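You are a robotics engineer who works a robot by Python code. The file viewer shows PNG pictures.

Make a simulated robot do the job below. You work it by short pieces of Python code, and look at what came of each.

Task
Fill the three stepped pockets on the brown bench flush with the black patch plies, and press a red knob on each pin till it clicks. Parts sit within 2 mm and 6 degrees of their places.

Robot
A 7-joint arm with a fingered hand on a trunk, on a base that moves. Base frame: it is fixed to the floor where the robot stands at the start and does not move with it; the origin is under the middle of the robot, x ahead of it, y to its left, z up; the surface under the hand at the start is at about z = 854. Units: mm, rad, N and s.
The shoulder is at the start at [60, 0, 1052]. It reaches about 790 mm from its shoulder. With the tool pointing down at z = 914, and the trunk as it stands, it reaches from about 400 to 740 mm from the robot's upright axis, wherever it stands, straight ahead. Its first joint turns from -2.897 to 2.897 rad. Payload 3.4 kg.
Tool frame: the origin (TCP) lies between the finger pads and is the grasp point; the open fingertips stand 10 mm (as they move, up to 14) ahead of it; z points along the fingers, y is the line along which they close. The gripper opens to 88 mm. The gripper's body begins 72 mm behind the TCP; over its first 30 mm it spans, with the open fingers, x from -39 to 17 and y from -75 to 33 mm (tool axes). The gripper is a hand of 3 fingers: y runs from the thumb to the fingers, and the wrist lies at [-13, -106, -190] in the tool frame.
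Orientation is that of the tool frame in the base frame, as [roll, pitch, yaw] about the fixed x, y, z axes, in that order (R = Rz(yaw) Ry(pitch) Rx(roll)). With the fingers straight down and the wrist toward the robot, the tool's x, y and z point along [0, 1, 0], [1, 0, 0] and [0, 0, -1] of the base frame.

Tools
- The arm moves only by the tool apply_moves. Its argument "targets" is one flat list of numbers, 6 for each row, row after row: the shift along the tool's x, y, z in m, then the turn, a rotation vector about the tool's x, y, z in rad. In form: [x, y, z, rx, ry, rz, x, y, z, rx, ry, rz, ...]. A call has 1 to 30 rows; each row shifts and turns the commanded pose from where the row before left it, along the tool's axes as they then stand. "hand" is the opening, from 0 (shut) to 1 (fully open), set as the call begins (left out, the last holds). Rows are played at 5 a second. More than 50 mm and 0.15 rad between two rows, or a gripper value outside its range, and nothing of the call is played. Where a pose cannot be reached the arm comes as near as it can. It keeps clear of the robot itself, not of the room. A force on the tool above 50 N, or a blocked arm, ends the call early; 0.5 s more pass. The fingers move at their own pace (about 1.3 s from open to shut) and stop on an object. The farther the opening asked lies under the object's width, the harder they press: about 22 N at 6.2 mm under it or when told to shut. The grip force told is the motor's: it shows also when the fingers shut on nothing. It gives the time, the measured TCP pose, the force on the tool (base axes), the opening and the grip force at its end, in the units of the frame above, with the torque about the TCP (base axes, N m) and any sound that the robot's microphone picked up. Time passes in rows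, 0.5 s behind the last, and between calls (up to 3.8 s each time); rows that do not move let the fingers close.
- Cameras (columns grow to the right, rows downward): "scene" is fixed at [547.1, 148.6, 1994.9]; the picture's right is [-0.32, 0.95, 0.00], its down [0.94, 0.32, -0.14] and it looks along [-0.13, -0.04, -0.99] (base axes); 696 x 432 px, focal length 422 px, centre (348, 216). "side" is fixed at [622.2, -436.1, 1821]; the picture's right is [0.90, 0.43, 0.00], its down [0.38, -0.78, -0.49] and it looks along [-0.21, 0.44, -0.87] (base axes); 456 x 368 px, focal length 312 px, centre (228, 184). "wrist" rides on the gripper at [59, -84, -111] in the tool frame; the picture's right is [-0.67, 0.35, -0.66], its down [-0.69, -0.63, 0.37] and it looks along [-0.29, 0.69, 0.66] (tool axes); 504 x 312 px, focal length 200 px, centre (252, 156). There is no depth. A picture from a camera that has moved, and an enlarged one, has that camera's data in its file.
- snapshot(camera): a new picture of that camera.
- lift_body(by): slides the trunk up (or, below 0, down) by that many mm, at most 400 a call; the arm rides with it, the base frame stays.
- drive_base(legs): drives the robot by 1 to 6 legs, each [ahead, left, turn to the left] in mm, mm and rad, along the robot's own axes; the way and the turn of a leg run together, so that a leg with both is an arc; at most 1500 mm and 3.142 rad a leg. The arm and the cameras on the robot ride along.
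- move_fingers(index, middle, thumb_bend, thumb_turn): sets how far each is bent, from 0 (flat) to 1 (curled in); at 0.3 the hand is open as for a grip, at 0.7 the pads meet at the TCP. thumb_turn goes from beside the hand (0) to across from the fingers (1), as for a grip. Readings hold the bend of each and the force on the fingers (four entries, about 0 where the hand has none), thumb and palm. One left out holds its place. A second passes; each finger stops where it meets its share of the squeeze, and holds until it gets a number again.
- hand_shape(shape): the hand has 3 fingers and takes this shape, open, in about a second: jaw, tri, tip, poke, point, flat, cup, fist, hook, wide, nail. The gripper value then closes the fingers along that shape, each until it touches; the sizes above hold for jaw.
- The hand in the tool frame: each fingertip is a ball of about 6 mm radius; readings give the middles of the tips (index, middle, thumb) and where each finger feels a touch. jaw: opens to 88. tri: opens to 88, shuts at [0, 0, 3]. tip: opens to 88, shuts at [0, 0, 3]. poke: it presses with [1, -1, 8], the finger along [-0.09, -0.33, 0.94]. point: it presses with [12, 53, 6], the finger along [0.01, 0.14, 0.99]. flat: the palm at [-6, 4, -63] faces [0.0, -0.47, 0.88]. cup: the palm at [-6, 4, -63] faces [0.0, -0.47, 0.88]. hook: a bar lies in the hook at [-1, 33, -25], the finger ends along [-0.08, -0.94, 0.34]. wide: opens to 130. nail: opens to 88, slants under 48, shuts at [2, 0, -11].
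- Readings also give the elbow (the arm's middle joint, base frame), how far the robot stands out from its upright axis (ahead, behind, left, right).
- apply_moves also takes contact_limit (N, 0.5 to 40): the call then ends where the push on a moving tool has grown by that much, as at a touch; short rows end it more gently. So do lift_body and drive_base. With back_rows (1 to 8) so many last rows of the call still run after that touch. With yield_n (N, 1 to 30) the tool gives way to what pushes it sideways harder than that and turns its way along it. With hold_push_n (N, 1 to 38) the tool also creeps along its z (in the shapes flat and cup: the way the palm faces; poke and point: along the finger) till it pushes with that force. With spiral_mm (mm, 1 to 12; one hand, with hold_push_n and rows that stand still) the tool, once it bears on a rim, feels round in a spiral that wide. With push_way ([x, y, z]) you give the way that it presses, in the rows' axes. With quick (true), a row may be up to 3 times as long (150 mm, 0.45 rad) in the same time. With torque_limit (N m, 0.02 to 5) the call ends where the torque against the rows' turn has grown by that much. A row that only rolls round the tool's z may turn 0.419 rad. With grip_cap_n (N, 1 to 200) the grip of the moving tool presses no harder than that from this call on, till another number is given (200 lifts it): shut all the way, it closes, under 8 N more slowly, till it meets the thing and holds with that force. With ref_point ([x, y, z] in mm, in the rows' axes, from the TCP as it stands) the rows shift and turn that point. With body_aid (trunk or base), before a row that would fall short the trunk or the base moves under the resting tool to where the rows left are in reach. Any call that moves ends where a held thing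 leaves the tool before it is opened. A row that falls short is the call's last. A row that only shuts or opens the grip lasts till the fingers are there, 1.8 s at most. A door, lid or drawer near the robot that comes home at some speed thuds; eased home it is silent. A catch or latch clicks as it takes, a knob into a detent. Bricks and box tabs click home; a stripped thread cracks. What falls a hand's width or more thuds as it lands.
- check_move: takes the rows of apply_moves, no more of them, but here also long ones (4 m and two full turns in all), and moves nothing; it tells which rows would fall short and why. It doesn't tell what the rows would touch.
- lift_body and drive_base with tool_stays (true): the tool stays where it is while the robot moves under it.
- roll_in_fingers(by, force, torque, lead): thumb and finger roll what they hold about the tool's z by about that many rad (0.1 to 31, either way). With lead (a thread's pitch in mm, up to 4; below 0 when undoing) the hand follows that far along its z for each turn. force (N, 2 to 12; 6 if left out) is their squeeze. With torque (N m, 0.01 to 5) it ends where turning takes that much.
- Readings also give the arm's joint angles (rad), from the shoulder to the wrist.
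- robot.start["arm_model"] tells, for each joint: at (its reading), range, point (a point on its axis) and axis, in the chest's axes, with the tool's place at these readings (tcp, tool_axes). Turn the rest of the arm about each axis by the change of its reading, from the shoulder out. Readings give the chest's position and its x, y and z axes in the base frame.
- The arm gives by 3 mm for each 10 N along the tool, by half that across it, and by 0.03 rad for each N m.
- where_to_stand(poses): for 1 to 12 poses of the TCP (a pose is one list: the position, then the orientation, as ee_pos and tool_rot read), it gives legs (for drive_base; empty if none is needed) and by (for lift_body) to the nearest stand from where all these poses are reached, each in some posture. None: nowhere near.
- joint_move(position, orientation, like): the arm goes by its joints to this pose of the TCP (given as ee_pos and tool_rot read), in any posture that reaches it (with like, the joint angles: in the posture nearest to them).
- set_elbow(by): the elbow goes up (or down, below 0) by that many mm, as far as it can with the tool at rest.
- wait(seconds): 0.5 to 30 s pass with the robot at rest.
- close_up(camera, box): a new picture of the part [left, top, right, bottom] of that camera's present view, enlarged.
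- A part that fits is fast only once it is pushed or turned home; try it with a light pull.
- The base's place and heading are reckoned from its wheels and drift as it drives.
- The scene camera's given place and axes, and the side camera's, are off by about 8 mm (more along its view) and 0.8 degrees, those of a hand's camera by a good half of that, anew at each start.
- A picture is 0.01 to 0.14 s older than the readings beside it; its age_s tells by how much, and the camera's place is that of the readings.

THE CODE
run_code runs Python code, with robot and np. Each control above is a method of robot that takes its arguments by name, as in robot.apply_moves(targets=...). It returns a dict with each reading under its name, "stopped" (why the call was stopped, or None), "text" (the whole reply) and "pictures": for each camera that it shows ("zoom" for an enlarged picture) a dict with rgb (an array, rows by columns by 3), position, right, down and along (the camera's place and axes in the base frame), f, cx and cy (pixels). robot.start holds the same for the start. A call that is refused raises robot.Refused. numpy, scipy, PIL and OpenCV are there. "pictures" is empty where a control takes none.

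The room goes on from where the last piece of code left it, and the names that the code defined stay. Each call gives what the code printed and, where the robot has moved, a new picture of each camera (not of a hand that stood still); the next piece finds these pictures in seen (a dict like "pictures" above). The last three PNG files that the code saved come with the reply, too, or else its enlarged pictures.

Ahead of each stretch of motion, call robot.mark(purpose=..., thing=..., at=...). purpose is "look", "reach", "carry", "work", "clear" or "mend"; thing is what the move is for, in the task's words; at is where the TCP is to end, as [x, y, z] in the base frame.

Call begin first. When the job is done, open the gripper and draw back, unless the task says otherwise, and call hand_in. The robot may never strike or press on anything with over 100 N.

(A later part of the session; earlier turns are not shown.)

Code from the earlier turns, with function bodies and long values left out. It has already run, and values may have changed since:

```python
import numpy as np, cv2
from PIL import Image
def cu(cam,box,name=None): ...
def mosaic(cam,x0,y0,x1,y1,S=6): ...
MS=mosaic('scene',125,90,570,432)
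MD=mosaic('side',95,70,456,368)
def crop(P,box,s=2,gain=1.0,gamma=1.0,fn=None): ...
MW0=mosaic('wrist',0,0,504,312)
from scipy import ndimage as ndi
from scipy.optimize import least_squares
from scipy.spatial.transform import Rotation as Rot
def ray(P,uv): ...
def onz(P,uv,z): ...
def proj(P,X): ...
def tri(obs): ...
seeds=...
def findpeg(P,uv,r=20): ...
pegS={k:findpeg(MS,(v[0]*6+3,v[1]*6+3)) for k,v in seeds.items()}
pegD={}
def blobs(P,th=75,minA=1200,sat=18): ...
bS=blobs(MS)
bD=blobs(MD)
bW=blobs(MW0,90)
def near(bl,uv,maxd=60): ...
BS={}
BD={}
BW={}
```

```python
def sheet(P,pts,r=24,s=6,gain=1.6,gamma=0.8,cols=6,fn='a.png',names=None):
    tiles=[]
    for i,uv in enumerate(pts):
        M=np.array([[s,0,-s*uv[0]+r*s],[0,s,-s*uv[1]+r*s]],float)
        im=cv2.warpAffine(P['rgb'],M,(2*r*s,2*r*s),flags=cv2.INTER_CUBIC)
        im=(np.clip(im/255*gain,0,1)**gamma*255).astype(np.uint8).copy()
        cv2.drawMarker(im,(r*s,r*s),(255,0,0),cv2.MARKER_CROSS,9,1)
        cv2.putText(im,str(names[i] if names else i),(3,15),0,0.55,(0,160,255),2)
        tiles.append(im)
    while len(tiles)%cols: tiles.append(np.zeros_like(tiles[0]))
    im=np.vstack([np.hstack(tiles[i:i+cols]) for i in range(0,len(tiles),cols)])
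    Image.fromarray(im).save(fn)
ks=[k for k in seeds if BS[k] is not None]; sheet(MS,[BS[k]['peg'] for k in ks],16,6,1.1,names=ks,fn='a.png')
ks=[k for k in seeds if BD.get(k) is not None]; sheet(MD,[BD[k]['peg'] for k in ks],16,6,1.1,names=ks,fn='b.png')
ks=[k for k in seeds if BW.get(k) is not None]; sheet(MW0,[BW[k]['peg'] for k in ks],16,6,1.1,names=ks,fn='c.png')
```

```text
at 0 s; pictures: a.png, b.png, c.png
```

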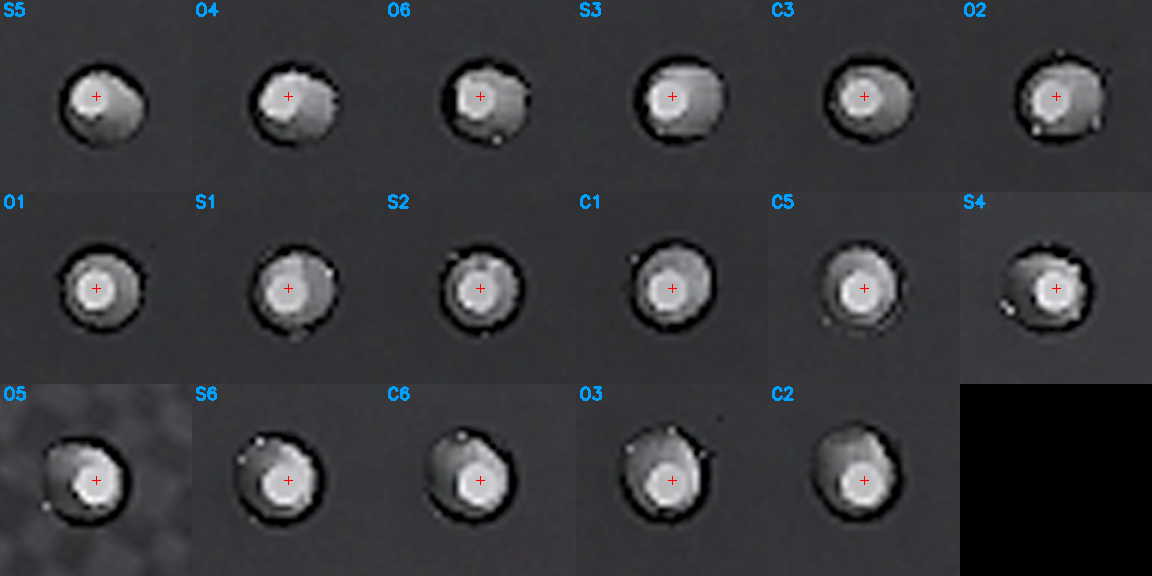

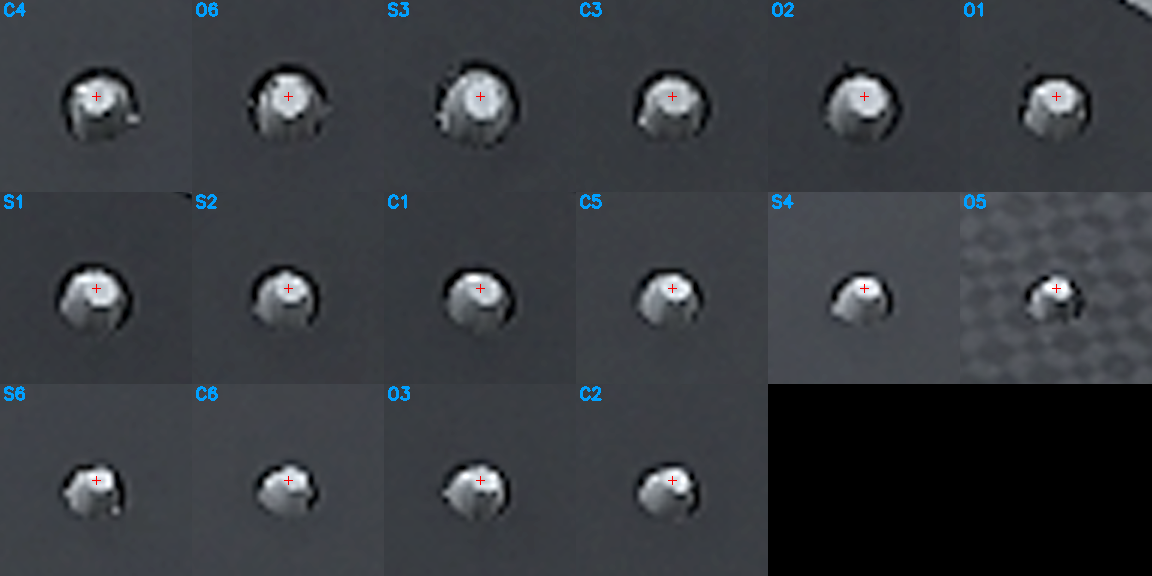

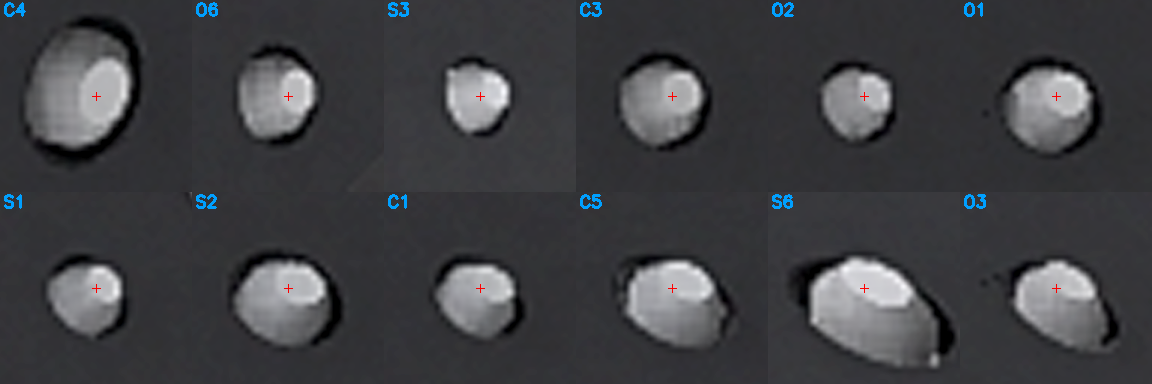

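```python
def tip(P,uv,r=10,frac=0.85):
    u,v=int(round(uv[0])),int(round(uv[1]))
    g=cv2.GaussianBlur(P['rgb'][v-r:v+r+1,u-r:u+r+1].astype(float).mean(2),(0,0),0.7)
    w=np.clip(g-(frac*g.max()),0,0.06*g.max())
    yy,xx=np.mgrid[-r:r+1,-r:r+1]
    return np.array([u+(w*xx).sum()/w.sum(),v+(w*yy).sum()/w.sum()])
obs=[]
for k in seeds:
    obs.append(('S',k,tip(MS,pegS[k])))
    if BD.get(k) is not None: obs.append(('D',k,tip(MD,BD[k]['peg'])))
    if BW.get(k) is not None: obs.append(('W',k,tip(MW0,BW[k]['peg'])))
oS=np.array([1590,960]);oD=np.array([1110,780])
for k,a,b,c in [('pc0',(232,78),(50,446),(368,889)),('pc1',(53,386),(290,602),(574,662)),('pc2',(769,786),(622,146),(196,239)),('pc3',(940,463),(402,24),None)]:
    obs.append(('S',k,oS+a));obs.append(('D',k,oD+b))
    if c: obs.append(('W',k,np.array(c)*2+0.5))
for k,a,b,c in [('pinO',(256,290),(230,427),(428,685)),('pinS',(495,421),(351,273),(278,527)),('pinC',(738,554),(461,132),(109,352))]:
    obs.append(('S',k,tip(MS,oS+a,5)));obs.append(('D',k,tip(MD,oD+b,5)));obs.append(('W',k,tip(MW0,np.array(c)*2,6)))
def adj(P,d):
    Q=dict(P); R0=np.array([P['right'],P['down'],P['along']]).T
    u,_,vt=np.linalg.svd(R0); R0=u@vt
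    R=R0@Rot.from_rotvec(d[3:6]).as_matrix()
    Q['position']=P['position']+R0@d[:3]; Q['right'],Q['down'],Q['along']=R.T
    return Q
cams0={'S':MS,'D':MD,'W':MW0}
names=sorted(set(o[1] for o in obs))
X0={}
for n in names:
    o=[(cams0[c],uv) for c,k,uv in obs if k==n]
    X0[n]=tri(o)[0] if len(o)>1 else onz(*o[0],850)[0]
def res(x):
    cs={c:adj(cams0[c],x[6*i:6*i+6]) for i,c in enumerate('SDW')}
    P=dict(zip(names,x[21:].reshape(-1,3)))
    r=[(proj(cs[c],P[k])[0]-uv)/0.7 for c,k,uv in obs]
    r.append(x[:18]/np.r_[[5,5,9,.008,.008,.008]*2,[2.6,2.6,4,.005,.005,.005]])
    r.append(np.array([P[k][2]-x[18] for k in seeds])/0.1)
    r.append(np.array([P[k][2]-x[19] for k in names if k[:2]=='pc'])/0.1)
    r.append(np.array([P[k][2]-x[20] for k in names if k[:3]=='pin'])/0.1)
    return np.concatenate(r)
x0=np.r_[np.zeros(18),850,854,865,np.array([X0[n] for n in names]).ravel()]
sol=least_squares(res,x0,x_scale='jac',loss='soft_l1')
x=sol.x; print(x[:18].reshape(3,6).round(4),x[18:21]); print('rms',np.sqrt(np.mean(sol.fun[:2*len(obs)]**2))*0.7)
PT=dict(zip(names,x[21:].reshape(-1,3)))
for n in names: print(n,PT[n].round(1))
CS,CD,CW=[adj(cams0[c],x[6*i:6*i+6]) for i,c in enumerate('SDW')]
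for a,b in [('pc0','pc1'),('pc1','pc2'),('pc2','pc3'),('pc3','pc0'),('pinO','pinS'),('pinS','pinC')]:
    d=PT[b]-PT[a]; print(a,b,np.linalg.norm(d).round(1),np.degrees(np.arctan2(d[1],d[0])).round(2))
cov=np.linalg.inv(sol.jac.T@sol.jac); print(np.sqrt(np.diag(cov))[18:27])
```

```text
[[-3.8486e+00 -1.8103e+00 -3.9407e+00  5.7000e-03 -1.2500e-02 -9.0000e-03]
 [-1.8969e+00 -1.5119e+00 -1.6200e-02 -1.5000e-03  1.0000e-02  2.7000e-03]
 [-6.8660e-01 -8.4210e-01  1.5896e+00  1.2000e-03  6.5000e-03 -3.0000e-03]] [876.46596129 883.69355663 900.49661883]
rms 0.31463760786792544
C1 [678.7  71.9 876.5]
C2 [758.3 424.1 876.5]
C3 [556.6 -80.5 876.5]
C4 [ 376.6 -182.7  876.5]
C5 [634.4 201.2 876.5]
C6 [639.6 474.5 876.5]
O1 [570.8   3.5 876.5]
O2 [650.6 -96.3 876.5]
O3 [741.6 325.4 876.5]
O4 [ 503.2 -336.3  876.5]
O5 [491.4 499.5 876.5]
O6 [ 525.1 -207.6  876.5]
S1 [664.7 -12.3 876.5]
S2 [584.8  87.6 876.5]
S3 [ 648.8 -228.4  876.5]
S4 [469.9 371.2 876.5]
S5 [ 355.  -311.5  876.5]
S6 [618.1 346.3 876.5]
pc0 [329.1 -73.  883.7]
pc1 [487.6 -99.6 883.7]
pc2 [547.7 256.2 883.7]
pc3 [389.7 283.  883.7]
pinC [458.2 210.6 900.5]
pinO [418.2 -26.8 900.5]
pinS [438.2  92.  900.5]
pc0 pc1 160.7 -9.52
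pc1 pc2 360.8 80.41
pc2 pc3 160.3 170.35
pc3 pc0 361.2 -99.65
pinO pinS 120.4 80.43
pinS pinC 120.3 80.44
[5.44529568 5.39255876 5.24791954 4.11421013 3.04896264 5.44607806
 5.10917926 5.15790241 5.44619593]
at 0 s; pictures: none, as the robot has not moved
```

```python
def rrect(a,b,r,n=160):
    # outline of rounded rectangle, a along x, b along y: points, normals
    r=min(r,a/2,b/2); ax,by=a/2-r,b/2-r
    segs=[2*by,np.pi/2*r,2*ax,np.pi/2*r]*2
    L=np.cumsum([0]+segs); s=(np.arange(n)+0.5)/n*L[-1]
    P=np.zeros((n,2));N=np.zeros((n,2))
    C=[(ax,by),(-ax,by),(-ax,-by),(ax,-by)]
    for i,t in enumerate(s):
        j=min(np.searchsorted(L,t,side='right')-1,7); f=(t-L[j])/max(segs[j],1e-9); q=j//2
        if j%2==0:
            an=q*np.pi/2; c=np.array(C[q-1])*(1-f)+np.array(C[q])*f
        else:
            an=(q+f)*np.pi/2; c=np.array(C[q])
        N[i]=np.cos(an),np.sin(an); P[i]=c+r*N[i]
    return P,N
def sdf(p,a,b,r):
    q=np.abs(p)-[a/2-r,b/2-r]
    return np.linalg.norm(np.maximum(q,0),axis=1)+np.minimum(q.max(1),0)-r
def R2(t): return np.array([[np.cos(t),-np.sin(t)],[np.sin(t),np.cos(t)]])
def gray(P):
    if 'g' not in P: P['g']=cv2.GaussianBlur(P['rgb'].astype(np.float32).mean(2),(0,0),0.8)
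    return P['g']
def edges(P,X,Nn,rng=6,sign=1,minstr=3):
    # X 3D points, Nn 3D normals; search along the image normal for the edge (sign=1: brighter outward)
    T=np.cross([0,0,1.],Nn) if Nn.shape[1]==3 else None
    uv=proj(P,X); t=proj(P,X+0.1*T)-uv; t/=np.linalg.norm(t,axis=1)[:,None]
    n=np.c_[t[:,1],-t[:,0]]; n*=np.sign(((proj(P,X+0.1*Nn)-uv)*n).sum(1))[:,None]
    return edges2(P,uv,n,rng,sign,minstr)
def edges2(P,uv,n,rng=6,sign=1,minstr=3):
    g=gray(P); s=np.arange(-rng-1,rng+1.01,0.25)
    Q=uv[:,None]+s[None,:,None]*n[:,None]
    v=ndi.map_coordinates(g,[Q[...,1],Q[...,0]],order=1,mode='nearest')
    d=(v[:,8:]-v[:,:-8])/2; ss=s[4:-4]
    d=d*sign if sign else np.abs(d)
    i=d.argmax(1); ok=(d.max(1)>minstr)&(i>0)&(i<len(ss)-1)&(uv[:,0]>rng)&(uv[:,1]>rng)&(uv[:,0]<g.shape[1]-rng)&(uv[:,1]<g.shape[0]-rng)
    w=np.clip(d-0.6*d.max(1)[:,None],0,None)*(np.abs(ss[None]-ss[i][:,None])<2.5)
    off=(w*ss).sum(1)/(w.sum(1)+1e-9)
    return uv+off[:,None]*n,n,ok
TH=np.radians(-9.58)
def dims(k,s):
    if k[0]=='C': return s[0],s[0],s[0]/2
    if k[0]=='S': return s[0],s[0],s[1]
    return s[0]+s[1],s[0],s[0]/2
PLY={}
ztop=874.5
for k in sorted(seeds):
    i=int(k[1]); c=PT[k][:2].copy()
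    s=np.array({'C':[17.5+12.5*i,0],'S':[15.5+12.5*i,8],'O':[12.5+12.5*i,30]}[k[0]],float); th=TH; t=4.
    for it,rng in enumerate([12,6,3,3]):
        p,n=rrect(*dims(k,s)); p=p@R2(th).T+c; n=n@R2(th).T
        E=[]
        for P in (CS,CD):
            front=((P['position'][:2]-p)*n).sum(1)>0
            z=np.where(front,ztop-t,ztop)
            uv,nn,ok=edges(P,np.c_[p,z],np.c_[n,0*z],rng,1,6)
            if P is CD and it<2: ok[:]=False
            E.append((P,uv[ok],front[ok]))
        def rs(x):
            r=[]
            for P,uv,fr in E:
                if len(uv)==0: continue
                X=onz(P,uv,np.where(fr,x[5]-x[6],x[5]))[:,:2]
                r.append(sdf((X-x[:2])@R2(x[2]),*dims(k,x[3:5]))*np.where(fr,0.2,1))
            r.append([(x[2]-TH)*.1,(x[4]-s[1])*.01,(x[5]-874.5)*(0.01 if it>1 else 10),(x[6]-4)*(0.01 if it>1 else 10)])
            return np.concatenate(r)
        so=least_squares(rs,np.r_[c,th,s,ztop,t],loss='soft_l1',f_scale=0.1); x=so.x
        c,th,s=x[:2],x[2],x[3:5]
    PLY[k]=dict(c=c,th=th,s=s)
    print(k,c.round(1),(c-PT[k][:2]).round(2),np.degrees(th-TH).round(2),s.round(2),x[5:].round(2),np.median(np.abs(so.fun)).round(3))
```

```text
C1 [679.   71.7] [ 0.26 -0.16] -0.0 [31.88  0.  ] [874.37   3.71] 0.019
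C2 [758.4 424.1] [ 0.12 -0.04] 0.0 [43.84  0.  ] [874.35   3.61] 0.03
C3 [556.7 -80.7] [ 0.18 -0.12] 0.0 [56.16 -0.  ] [874.23   2.5 ] 0.024
C4 [ 376.7 -182.8] [ 0.07 -0.12] -0.0 [68.13  0.  ] [874.62   2.49] 0.053
C5 [634.6 201.1] [ 0.16 -0.15] 0.0 [80.13 -0.  ] [874.39   3.18] 0.026
C6 [639.8 474.2] [ 0.11 -0.28] 0.0 [92.09 -0.  ] [874.62   3.02] 0.042
O1 [570.9   3.4] [ 0.09 -0.12] 0.11 [25.91 30.12] [874.5    3.55] 0.022
O2 [650.8 -96.5] [ 0.15 -0.14] 0.22 [37.97 30.07] [874.37   2.95] 0.027
O3 [741.8 325.4] [ 0.26 -0.06] -0.01 [49.75 30.19] [874.33   3.58] 0.03
O4 [ 503.6 -336.5] [ 0.36 -0.19] 0.1 [62.26 30.07] [874.13   2.6 ] 0.026
O5 [491.5 499.3] [ 0.15 -0.26] 0.08 [73.84 30.12] [874.9    3.44] 0.061
O6 [ 525.2 -207.7] [ 0.15 -0.08] 0.05 [86.29 30.1 ] [874.22   1.46] 0.029
S1 [664.9 -12.4] [ 0.21 -0.09] 0.06 [27.86  7.02] [874.49   3.85] 0.023
S2 [585.   87.5] [ 0.16 -0.09] 0.13 [40.1   7.18] [874.31   3.2 ] 0.019
S3 [ 649.1 -228.5] [ 0.25 -0.12] 0.1 [52.19  7.19] [874.03   2.14] 0.043
S4 [469.9 371. ] [ 0.   -0.19] 0.01 [63.95  7.09] [874.84   3.57] 0.048
S5 [ 354.9 -311.5] [-0.08  0.07] 0.06 [75.86  6.87] [875.18   4.33] 0.054
S6 [618.2 346. ] [ 0.12 -0.23] 0.01 [88.1   7.06] [874.57   3.08] 0.037
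at 0 s; pictures: none, as the robot has not moved
```

```python
zpan=883.7
POCK={}
for sh,base in (('C',32),('S',28),('O',26)):
    c=PT['pin'+sh][:2].copy()
    for i in range(6,0,-1):
        s=np.array([base+12*(i-1)+2.5,{'C':0,'S':8,'O':30}[sh]],float); z=zpan-(6-i)*4; th=TH
        for it,rng in enumerate([4,3,2]):
            p,n=rrect(*dims(sh,s),240); p=p@R2(th).T+c; n=n@R2(th).T
            E=[]
            for P in (CS,CD,CW):
                vis=((P['position'][:2]-p)*n).sum(1)/np.linalg.norm(P['position'][:2]-p,axis=1)
                uv,nn,ok=edges(P,np.c_[p,0*p[:,0]+z],np.c_[n,0*p[:,0]],rng,1,1.5)
                if i<6: ok&=vis<-0.3
                E.append((P,uv[ok]))
            def rs(x):
                r=[sdf((onz(P,uv,x[5])[:,:2]-x[:2])@R2(x[2]),*dims(sh,x[3:5])) for P,uv in E if len(uv)]
                r.append([(x[2]-TH)*.1,(x[4]-s[1])*.01]); r.append((x[:2]-c)*(0.01 if i==6 else 20))
                return np.concatenate(r)
            so=least_squares(rs,np.r_[c,th,s,z],loss='soft_l1',f_scale=0.1); x=so.x
            th,s,z=x[2],x[3:5],x[5]
            if i==6: c=x[:2]
        print(sh,i,(c-PT['pin'+sh][:2]).round(2),np.degrees(th-TH).round(2),s.round(2),z.round(2),np.median(np.abs(so.fun)).round(3))
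    POCK[sh]=c
def rectify(P,c,z,w,h,res=0.15,th=TH,gain=1.8):
    xs=np.arange(-w/2,w/2,res); ys=np.arange(-h/2,h/2,res)
    V,U=np.meshgrid(xs,ys)
    p=np.c_[U.ravel(),V.ravel()]@R2(th).T+c
    uv=proj(P,np.c_[p,np.full(len(p),z)]).astype(np.float32)
    im=cv2.remap(P['rgb'],uv[:,0].reshape(U.shape),uv[:,1].reshape(U.shape),cv2.INTER_CUBIC)
    return (np.clip(im/255*gain,0,1)**0.8*255).astype(np.uint8)
crop(MD,[298*6-70,130*6-70,298*6+70,130*6+70],6,1.5,0.8,'a.png')
crop(MW0,[218-80,704-60,218+80,704+120],5,2.2,0.8,'b.png')
crop(MW0,[60,0,660,420],1.8,1.8,0.8,'c.png')
```

```text
C 6 [-0.01 -0.15] -0.0 [93.73  0.  ] 884.55 0.073
C 5 [-0.01 -0.15] -0.0 [80.83  0.  ] 880.84 0.056
C 4 [-0.01 -0.15] -0.0 [69.04  0.  ] 876.64 0.077
C 3 [-0.01 -0.15] 0.0 [56.8  0. ] 872.8 0.05
C 2 [-0.01 -0.15] -0.0 [45.  0.] 868.59 0.057
C 1 [-0.01 -0.15] -0.0 [32.75 -0.  ] 864.79 0.066
S 6 [-0.  -0.1] 0.02 [89.85  8.08] 884.46 0.053
S 5 [-0.  -0.1] 0.04 [76.89  7.54] 880.94 0.069
S 4 [-0.  -0.1] 0.01 [65.16  7.8 ] 876.69 0.079
S 3 [-0.  -0.1] -0.01 [52.84  7.57] 872.88 0.065
S 2 [-0.  -0.1] -0.03 [41.11  7.77] 868.6 0.07
S 1 [-0.  -0.1] -0.13 [28.89  7.63] 864.72 0.069
O 6 [ 0.06 -0.04] 0.05 [87.83 29.99] 884.31 0.064
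O 5 [ 0.06 -0.04] 0.2 [74.53 30.25] 881.17 0.064
O 4 [ 0.06 -0.04] 0.0 [63.31 30.01] 876.37 0.082
O 3 [ 0.06 -0.04] 0.07 [50.72 30.15] 872.92 0.05
O 2 [ 0.06 -0.04] 0.0 [39.28 30.  ] 868.29 0.078
O 1 [ 0.06 -0.04] 0.08 [26.77 30.1 ] 864.8 0.06
at 0 s; pictures: a.png, b.png, c.png
```

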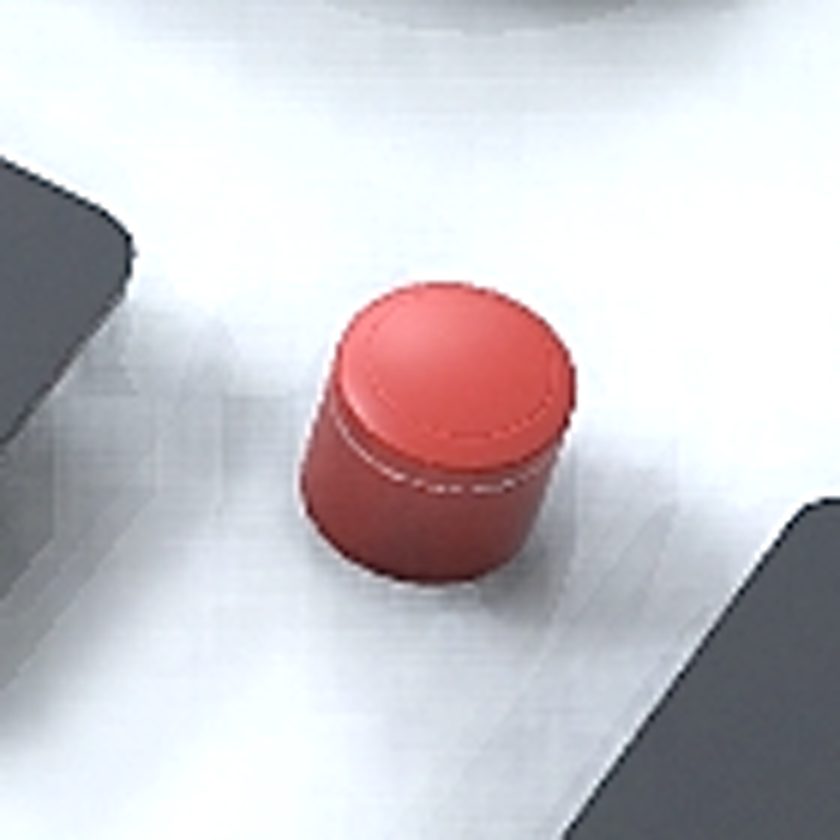

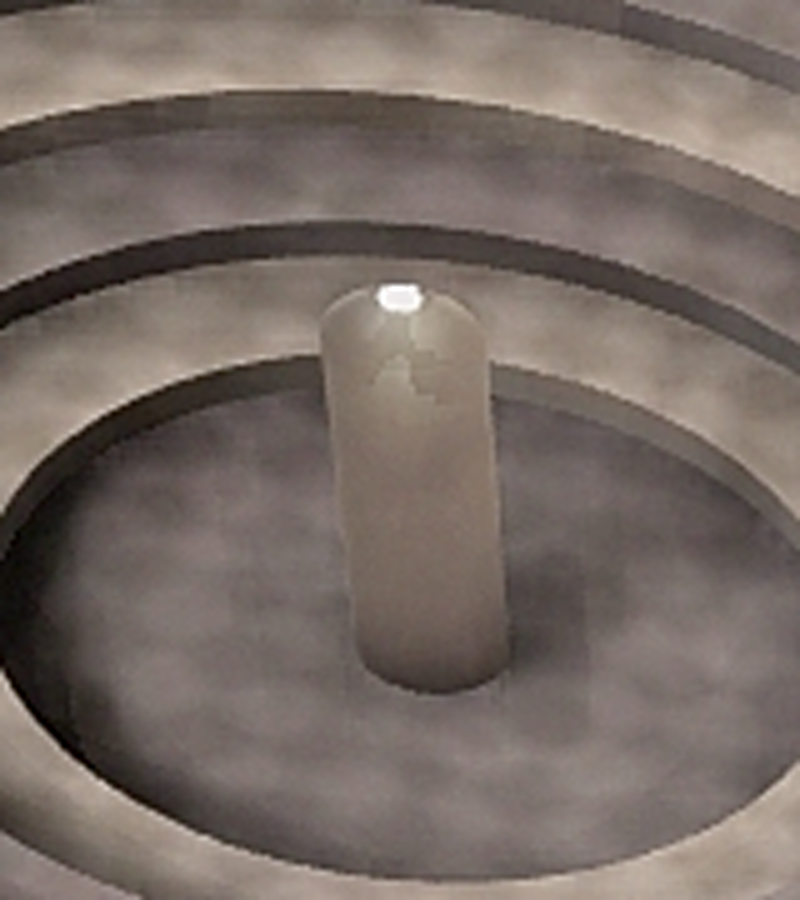

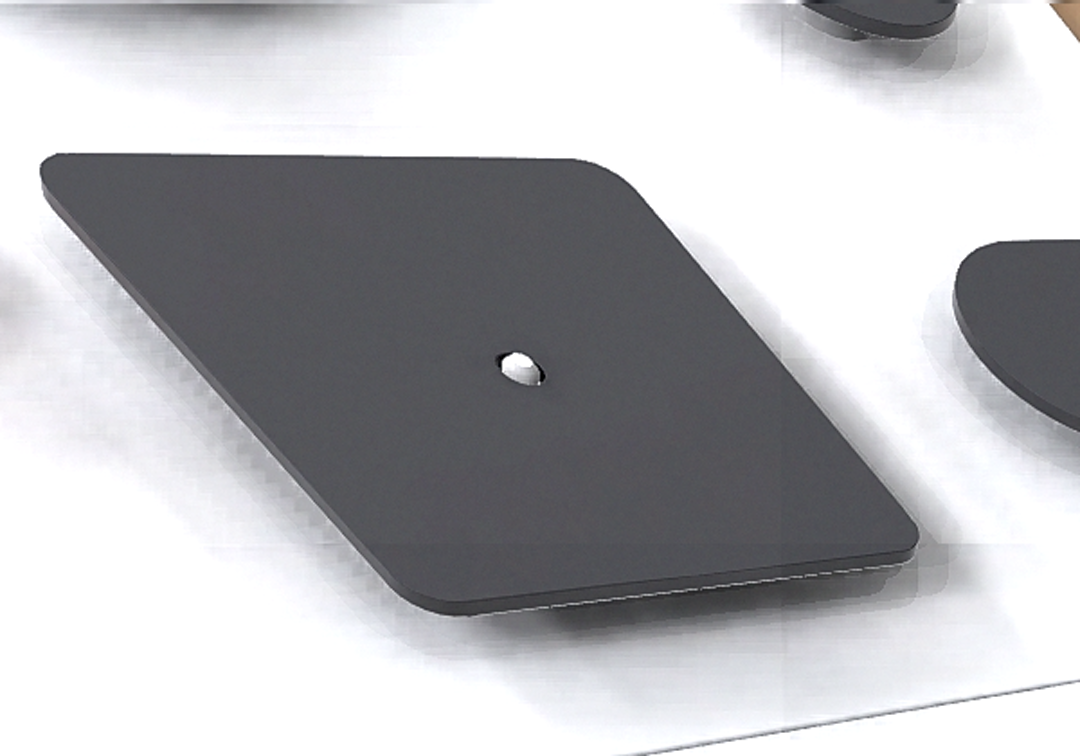

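```python
crop(MS,[280*6,90*6,450*6,240*6],1,1.6,0.8,'a.png')
crop(MD,[95*6,100*6,260*6,320*6],0.9,1.6,0.8,'b.png')
# knobs: fit cylinder silhouettes
def redmask(P):
    im=P['rgb'].astype(float); return im[...,0]-(im[...,1]+im[...,2])/2
KN={}
for k,uv in (('K1',(172,233)),('K2',(191,247)),('K3',(442,307))):
    c=onz(CS,np.array(uv)*6+3,868)[0]
    E=[]
    for P in (CS,CD):
        u,v=proj(P,c)[0].astype(int); m=redmask(dict(rgb=P['rgb'][v-55:v+55,u-55:u+55]))>18
        m=ndi.binary_fill_holes(ndi.binary_closing(m,iterations=2))
        ys,xs=np.nonzero(m); E.append((P,np.c_[xs+u-55,ys+v-55]))
    an=np.linspace(0,2*np.pi,36,endpoint=False); D=np.c_[np.cos(an),np.sin(an)]
    a2=np.linspace(0,2*np.pi,200); cc=np.c_[np.cos(a2),np.sin(a2)]
    def rs(x):
        X=np.r_[np.c_[x[:2]+x[2]*cc,np.full(200,x[3])],np.c_[x[:2]+x[2]*cc,np.full(200,x[4])]]
        return np.concatenate([(proj(P,X)@D.T).max(0)-(pts@D.T).max(0) for P,pts in E])
    so=least_squares(rs,[c[0],c[1],13,855,876],loss='soft_l1'); print(k,so.x.round(1),np.std(so.fun).round(2)); KN[k]=so.x
```

```text
K1 [ 602.  -353.7   12.9  857.3  877.7] 0.51
K2 [ 618.2 -292.9   12.9  857.5  877.8] 0.62
K3 [542.2 391.5  12.9 857.7 876.8] 0.48
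at 0 s; pictures: a.png, b.png
```

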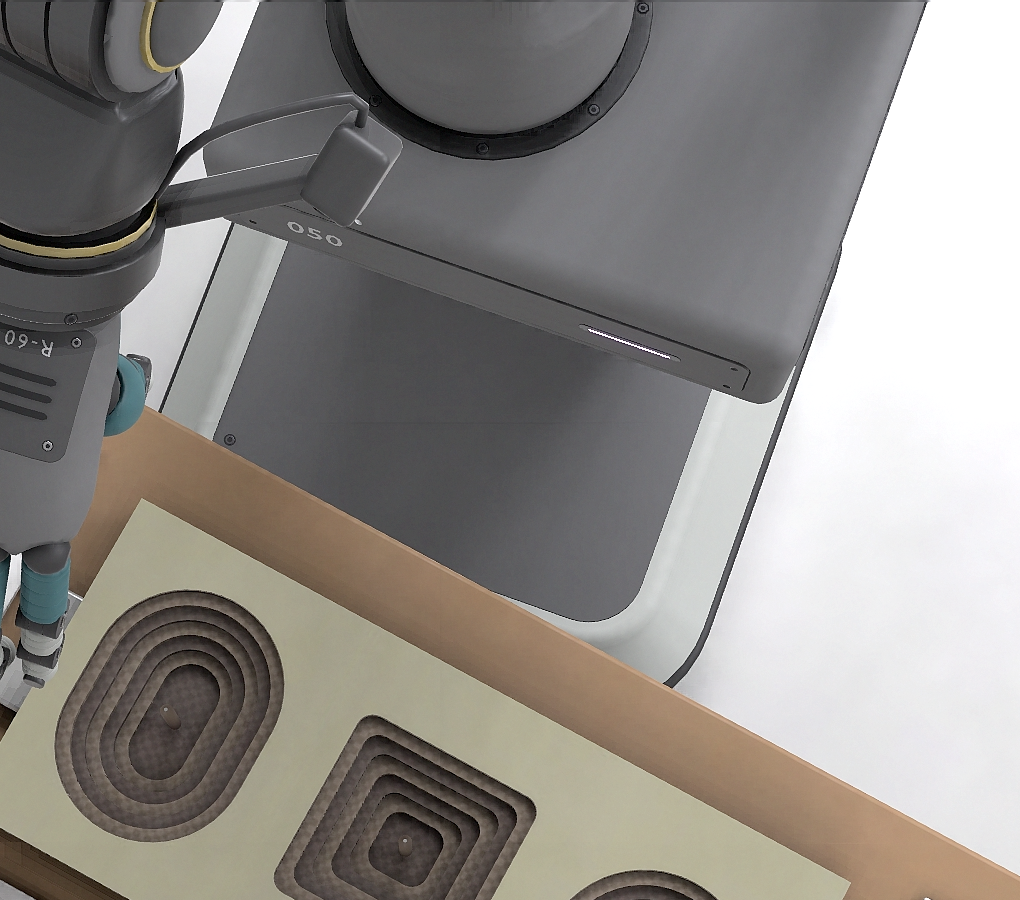

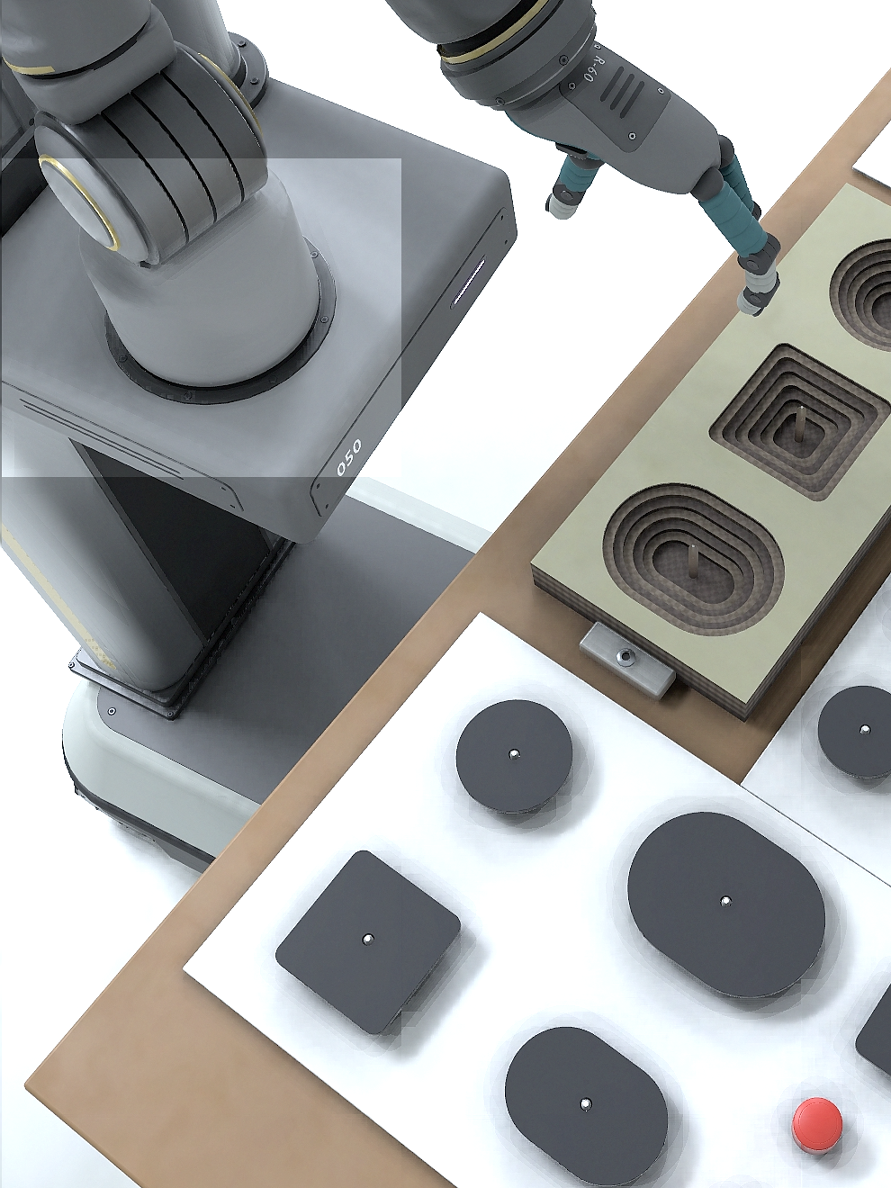

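```python
def uv_(p): p=np.atleast_2d(p); return p[:,:2]@R2(TH)
for nm,a,b in [('050',(315,235),(350,457)),('led',(630,343),(469,283))]:
    print(nm,tri([(CS,np.array(a)+[1680,540]),(CD,np.array(b)/0.9+[570,600])]))
print('edge',uv_(onz(CS,np.array([[150,407],[668,686]])+[1680,540],854)))
print('corners',uv_(onz(CS,np.array([[193,99],[558,296],[53,322]])*6+3,854)))
print('base',onz(CS,np.array([[690,660],[590,620]])+[1680,540],200))
for k in sorted(PLY): print(k,uv_(PLY[k]['c']).round(1),end='; ')
for k in KN: print(k,uv_(KN[k][:2]).round(1))
for k in POCK: print(k,uv_(POCK[k]).round(1))
AM=robot.start['arm_model']
QA=np.array(AM['at']);PJ=np.array(AM['point']);AX=np.array(AM['axis']);AX/=np.linalg.norm(AX,axis=1)[:,None];RNG=np.array(AM['range'])
T0=np.array(AM['tcp']);R0_=np.array(AM['tool_axes']).T
def rodr(a,t):
    K=np.array([[0,-a[2],a[1]],[a[2],0,-a[0]],[-a[1],a[0],0]]); return np.eye(3)+np.sin(t)*K+(1-np.cos(t))*K@K
def fk(q,full=False):
    R=np.eye(3);t=np.zeros(3);ps=[];axs=[]
    for i in range(7):
        ps.append(R@PJ[i]+t);axs.append(R@AX[i])
        Ri=rodr(AX[i],q[i]-QA[i]); t=R@(PJ[i]-Ri@PJ[i])+t; R=R@Ri
    if full: return R@T0+t,R@R0_,np.array(ps),np.array(axs)
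    return R@T0+t,R@R0_
for q4 in [0.035,0.2,0.4,0.6,0.8,1.0,2.2,2.4,2.565]:
    q=QA.copy();q[3]=q4; _,_,ps,_=fk(q,True); print(q4,np.linalg.norm(ps[5]-ps[1]).round(1))
crop(MS,[520*6,280*6,696*6,400*6],1,1.6,0.8,'a.png')
```

```text
050 (array([177.48991538, -45.08496882, 856.07459097]), [np.float64(0.2938293870564738), np.float64(0.29382938705636696)])
led (array([177.9864701 , 111.55727927, 853.27405573]), [np.float64(0.05673534051788526), np.float64(0.056735340517902445)])
edge [[292.19523368 -41.97542103]
 [292.15299286 231.94858124]]
corners [[ 296.6701565  -408.36035099]
 [ 297.13304176  737.36759432]
 [1008.49059403 -405.8159949 ]]
base [[177.49236545 209.30598924 200.        ]
 [173.45060198 131.79374637 200.        ]]
C1 [[657.6 183.7]]; C2 [[677.2 544.3]]; C3 [[562.4  13.1]]; C4 [[ 401.8 -117.5]]; C5 [[592.3 303.9]]; C6 [[551.9 574.1]]; O1 [[562.3  98.4]]; O2 [[657.7  13.2]]; O3 [[677.3 444.3]]; O4 [[ 552.6 -248. ]]; O5 [[401.6 574.1]]; O6 [[ 552.5 -117.4]]; S1 [[657.7  98.4]]; S2 [[562.2 183.7]]; S3 [[ 678.1 -117.3]]; S4 [[401.6 444. ]]; S5 [[ 401.8 -248.1]]; S6 [[552.  444.1]]; K1 [[ 652.4 -248.6]]
K2 [[ 658.4 -185.9]]
K3 [[469.5 476.3]]
C [[416.7 283.8]]
S [[416.8 163.5]]
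O [[416.9  43.2]]
0.035 572.2
0.2 575.1
0.4 573.4
0.6 566.0
0.8 553.0
1.0 534.5
2.2 323.2
2.4 274.8
2.565 233.1
at 0 s; pictures: a.png
```

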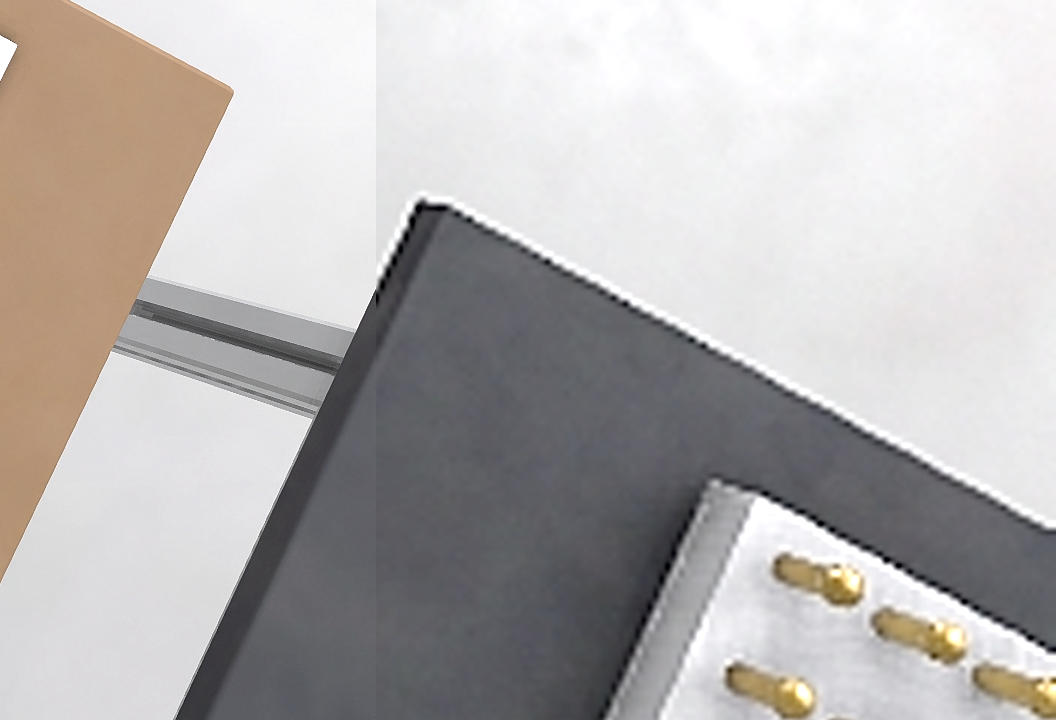

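```python
print('nadir',uv_(CS['position']))
for z in (800,700,600,500):
    print(z,uv_(onz(CS,np.array([[150,278],[118,347]])+[3120,1680],z)).round())
cu('scene',[0,220,140,350]);cu('side',[280,30,400,130]);cu('side',[50,290,190,368])
```

```text
nadir [[515.46136178 233.59472566]]
800 [[378. 763.]
 [413. 763.]]
700 [[367. 807.]
 [405. 807.]]
600 [[355. 851.]
 [396. 852.]]
500 [[344. 895.]
 [388. 896.]]
at 0 s; pictures: 116_zoom.png, 117_zoom.png, 118_zoom.png
```

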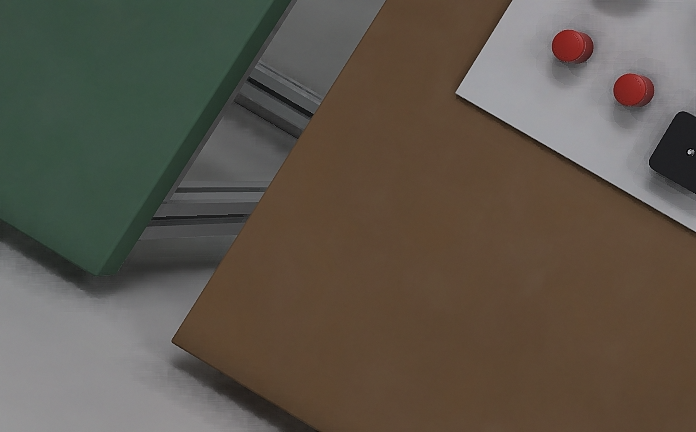

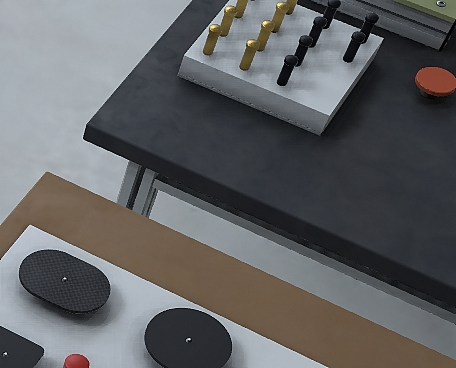

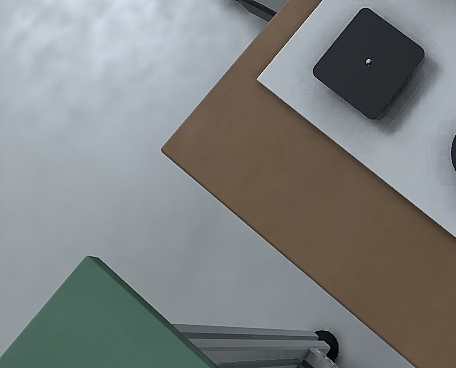

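```python
def toolR(psi,tilt=0,th=None):
    a=(TH if th is None else th)+np.radians(psi); y=np.array([np.cos(a),np.sin(a),0]); z=np.array([0,0,-1.]); x=np.cross(y,z)
    return np.array([x,y,z]).T@rodr(np.array([0,1.,0]),np.radians(tilt))
def ik(p,R,q0,w=0.02):
    def rs(q):
        pp,RR=fk(q); return np.r_[(pp-p)/10,Rot.from_matrix(RR@R.T).as_rotvec()*20,w*(q-q0)]
    so=least_squares(rs,np.clip(q0,RNG[:,0]+1e-3,RNG[:,1]-1e-3),bounds=(RNG[:,0],RNG[:,1])); return so.x,np.linalg.norm(so.fun[:6])*10
UV={k:uv_(PLY[k]['c'])[0] for k in PLY}; UV.update({k:uv_(KN[k][:2])[0] for k in KN}); UV.update({'P'+k:uv_(POCK[k])[0] for k in POCK})
ub,vb=76,175
for k in UV:
    s=k.ljust(3)
    for psi in (-90,-45,0,45,90):
        R=toolR(psi,0,0); p=np.r_[UV[k]-[ub,vb],(890 if k[0]=='P' else 870)-1052]
        w=p+R@[-13,-106,-190]; d=np.linalg.norm(w-[60,0,0])
        s+=' %4d:%3d'%(psi,d)
        if 240<d<570:
            q,e=ik(p,R,QA); s+='(q6 %4.1f q7 %4.1f%s)'%(q[5],q[6],'!' if e>1 else ' ')
        else: s+=' '*18
    print(s)
```

```text
C1   -90:521(q6  1.2 q7  1.9 )  -45:443(q6  0.5 q7  1.1 )    0:415(q6  0.1 q7 -0.1 )   45:462(q6  0.6 q7 -1.2 )   90:543(q6  1.3 q7 -1.8 )
C2   -90:710                    -45:631                      0:562(q6  0.8 q7  0.9 )   45:554(q6  0.6 q7 -0.3 )   90:613                  
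C3   -90:417(q6  0.7 q7  1.6 )  -45:355(q6  0.1 q7  0.4 )    0:365(q6  0.1 q7 -0.7 )   45:436(q6  0.8 q7 -1.8 )   90:514(q6  1.4 q7 -2.1 )
C4   -90:314(q6  0.3 q7  0.7 )  -45:290(q6 -0.1 q7 -0.1 )    0:344(q6  0.6 q7 -2.0 )   45:426(q6  1.1 q7 -2.2 )   90:486(q6  1.5 q7 -2.5 )
C5   -90:501(q6  1.5 q7  1.5 )  -45:420(q6  0.7 q7  1.7 )    0:369(q6  0.1 q7  0.2 )   45:393(q6  0.3 q7 -0.9 )   90:469(q6  0.9 q7 -1.7 )
C6   -90:646                    -45:571                      0:495(q6  0.6 q7  1.2 )   45:471(q6  0.3 q7 -0.0 )   90:519(q6  0.7 q7 -1.1 )
O1   -90:414(q6  0.9 q7  1.9 )  -45:342(q6  0.2 q7  0.6 )    0:332(q6  0.0 q7 -0.4 )   45:394(q6  0.6 q7 -1.7 )   90:475(q6  1.2 q7 -2.1 )
O2   -90:511(q6  1.0 q7  1.6 )  -45:448(q6  0.3 q7  0.6 )    0:451(q6  0.3 q7 -0.7 )   45:518(q6  0.9 q7 -1.5 )   90:598                  
O3   -90:648                    -45:566(q6  1.2 q7  1.5 )    0:505(q6  0.5 q7  0.7 )   45:510(q6  0.5 q7 -0.5 )   90:577                  
O4   -90:513(q6  0.7 q7  1.0 )  -45:488(q6  0.3 q7 -0.2 )    0:535(q6  0.8 q7 -1.2 )   45:616                     90:681                  
O5   -90:564(q6  1.9 q7  2.6 )  -45:499(q6  1.3 q7  2.2 )    0:417(q6  0.8 q7  1.9 )   45:373(q6  0.1 q7  0.2 )   90:404(q6  0.3 q7 -0.9 )
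O6   -90:444(q6  0.6 q7  1.2 )  -45:402(q6  0.1 q7  0.0 )    0:435(q6  0.4 q7 -1.2 )   45:514(q6  1.1 q7 -1.8 )   90:585                  
S1   -90:509(q6  1.1 q7  1.7 )  -45:437(q6  0.4 q7  0.9 )    0:425(q6  0.2 q7 -0.4 )   45:483(q6  0.7 q7 -1.4 )   90:565(q6  1.5 q7 -1.9 )
S2   -90:428(q6  1.0 q7  2.1 )  -45:350(q6  0.3 q7  1.0 )    0:320(q6 -0.0 q7 -0.2 )   45:368(q6  0.4 q7 -1.3 )   90:449(q6  1.0 q7 -1.9 )
S3   -90:560(q6  1.1 q7  1.3 )  -45:510(q6  0.4 q7  0.3 )    0:532(q6  0.6 q7 -0.9 )   45:607                     90:683                  
S4   -90:452(q6  1.4 q7  2.6 )  -45:380(q6  1.1 q7  2.4 )    0:301(q6  0.7 q7  2.1 )   45:272(q6 -0.1 q7 -0.3 )   90:322(q6  0.3 q7 -1.1 )
S5   -90:405(q6  0.3 q7  0.6 )  -45:400(q6  0.2 q7 -0.7 )    0:464(q6  0.8 q7 -1.7 )   45:545(q6  1.4 q7 -2.0 )   90:598                  
S6   -90:550(q6  1.6 q7  2.3 )  -45:471(q6  1.0 q7  1.9 )    0:402(q6  0.3 q7  0.8 )   45:396(q6  0.1 q7 -0.4 )   90:458(q6  0.7 q7 -1.4 )
K1   -90:595                    -45:561(q6  0.6 q7  0.1 )    0:599                     45:678                     90:748                  
K2   -90:569(q6  1.1 q7  1.2 )  -45:528(q6  0.5 q7  0.2 )    0:559(q6  0.8 q7 -1.0 )   45:637                     90:710                  
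K3   -90:518(q6  1.6 q7  2.5 )  -45:443(q6  1.1 q7  2.1 )    0:367(q6  0.6 q7  1.9 )   45:344(q6  0.0 q7 -0.2 )   90:397(q6  0.5 q7 -1.2 )
PC   -90:344(q6  1.4 q7  1.4 )  -45:264(q6  0.9 q7  2.3 )    0:201                     45:218                     90:295(q6  0.8 q7 -2.2 )
PS   -90:285(q6  1.0 q7  2.4 )  -45:205                      0:178                     45:236                     90:317(q6  1.0 q7 -2.4 )
PO   -90:270(q6  0.8 q7  2.2 )  -45:209                      0:228                     45:306(q6  0.9 q7 -2.2 )   90:379(q6  1.2 q7 -2.5 )
at 0 s; pictures: none, as the robot has not moved
```

```python
tgt=R2(TH)@np.array([76,175.])
d=R2(-0.003)@(tgt-[1.0,-1.3]); turn=TH-0.003
al=R2(-turn/2)@d/(np.sin(turn/2)/(turn/2))
print(tgt,al,turn)
robot.mark(purpose='reach',thing='smallest round patch ply',at=[float(v) for v in np.r_[tgt+R2(TH)@[401,-25],1198]])
r=robot.drive_base(legs=[[float(al[0]),float(al[1]),float(turn)]])
print(r['text'])
```

```text
[104.06441629 159.91121681] [ 89.60458792 169.32471418] -0.17020254234105678
time: 1.6
ee_pos: [496.2, 67.0, 1197.2]
tool_rot: [3.139, -0.001, 1.4]
force: [-0.2, -0.2, 0.2]
moment: [-0.02, 0.0, 0.04]
finger_gap: 87.8
gripper_force: 0.1
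shape: jaw
bend: [0.3, 0.3, 0.3, 0.97]
finger forces: [0.0, 0.1, 0.1, 0.0, 0.1, 0.1]
fingertips: [[4.9, 49.2, 2.3], [-8.9, 49.6, 3.1], [0.1, -49.9, 1.4]]
joint angles: [0.295, -0.372, 0.093, 1.789, 0.171, 1.089, -0.227]
elbow: [108.3, 182.4, 1307.2]
trunk travel left (down, up): [-525.0, 65.0]
robot x, y, heading: [107.4, 165.2, -0.173]
stands out: [466.0, 277.0, 274.0, 281.0]
chest position: [102.9, 161.7, 1051.2]
chest axes: [[0.9852, -0.1714, 0.0011], [0.1714, 0.9852, 0.0], [-0.0011, 0.0002, 1.0]]
at 2 s; pictures: scene, wrist, side
```

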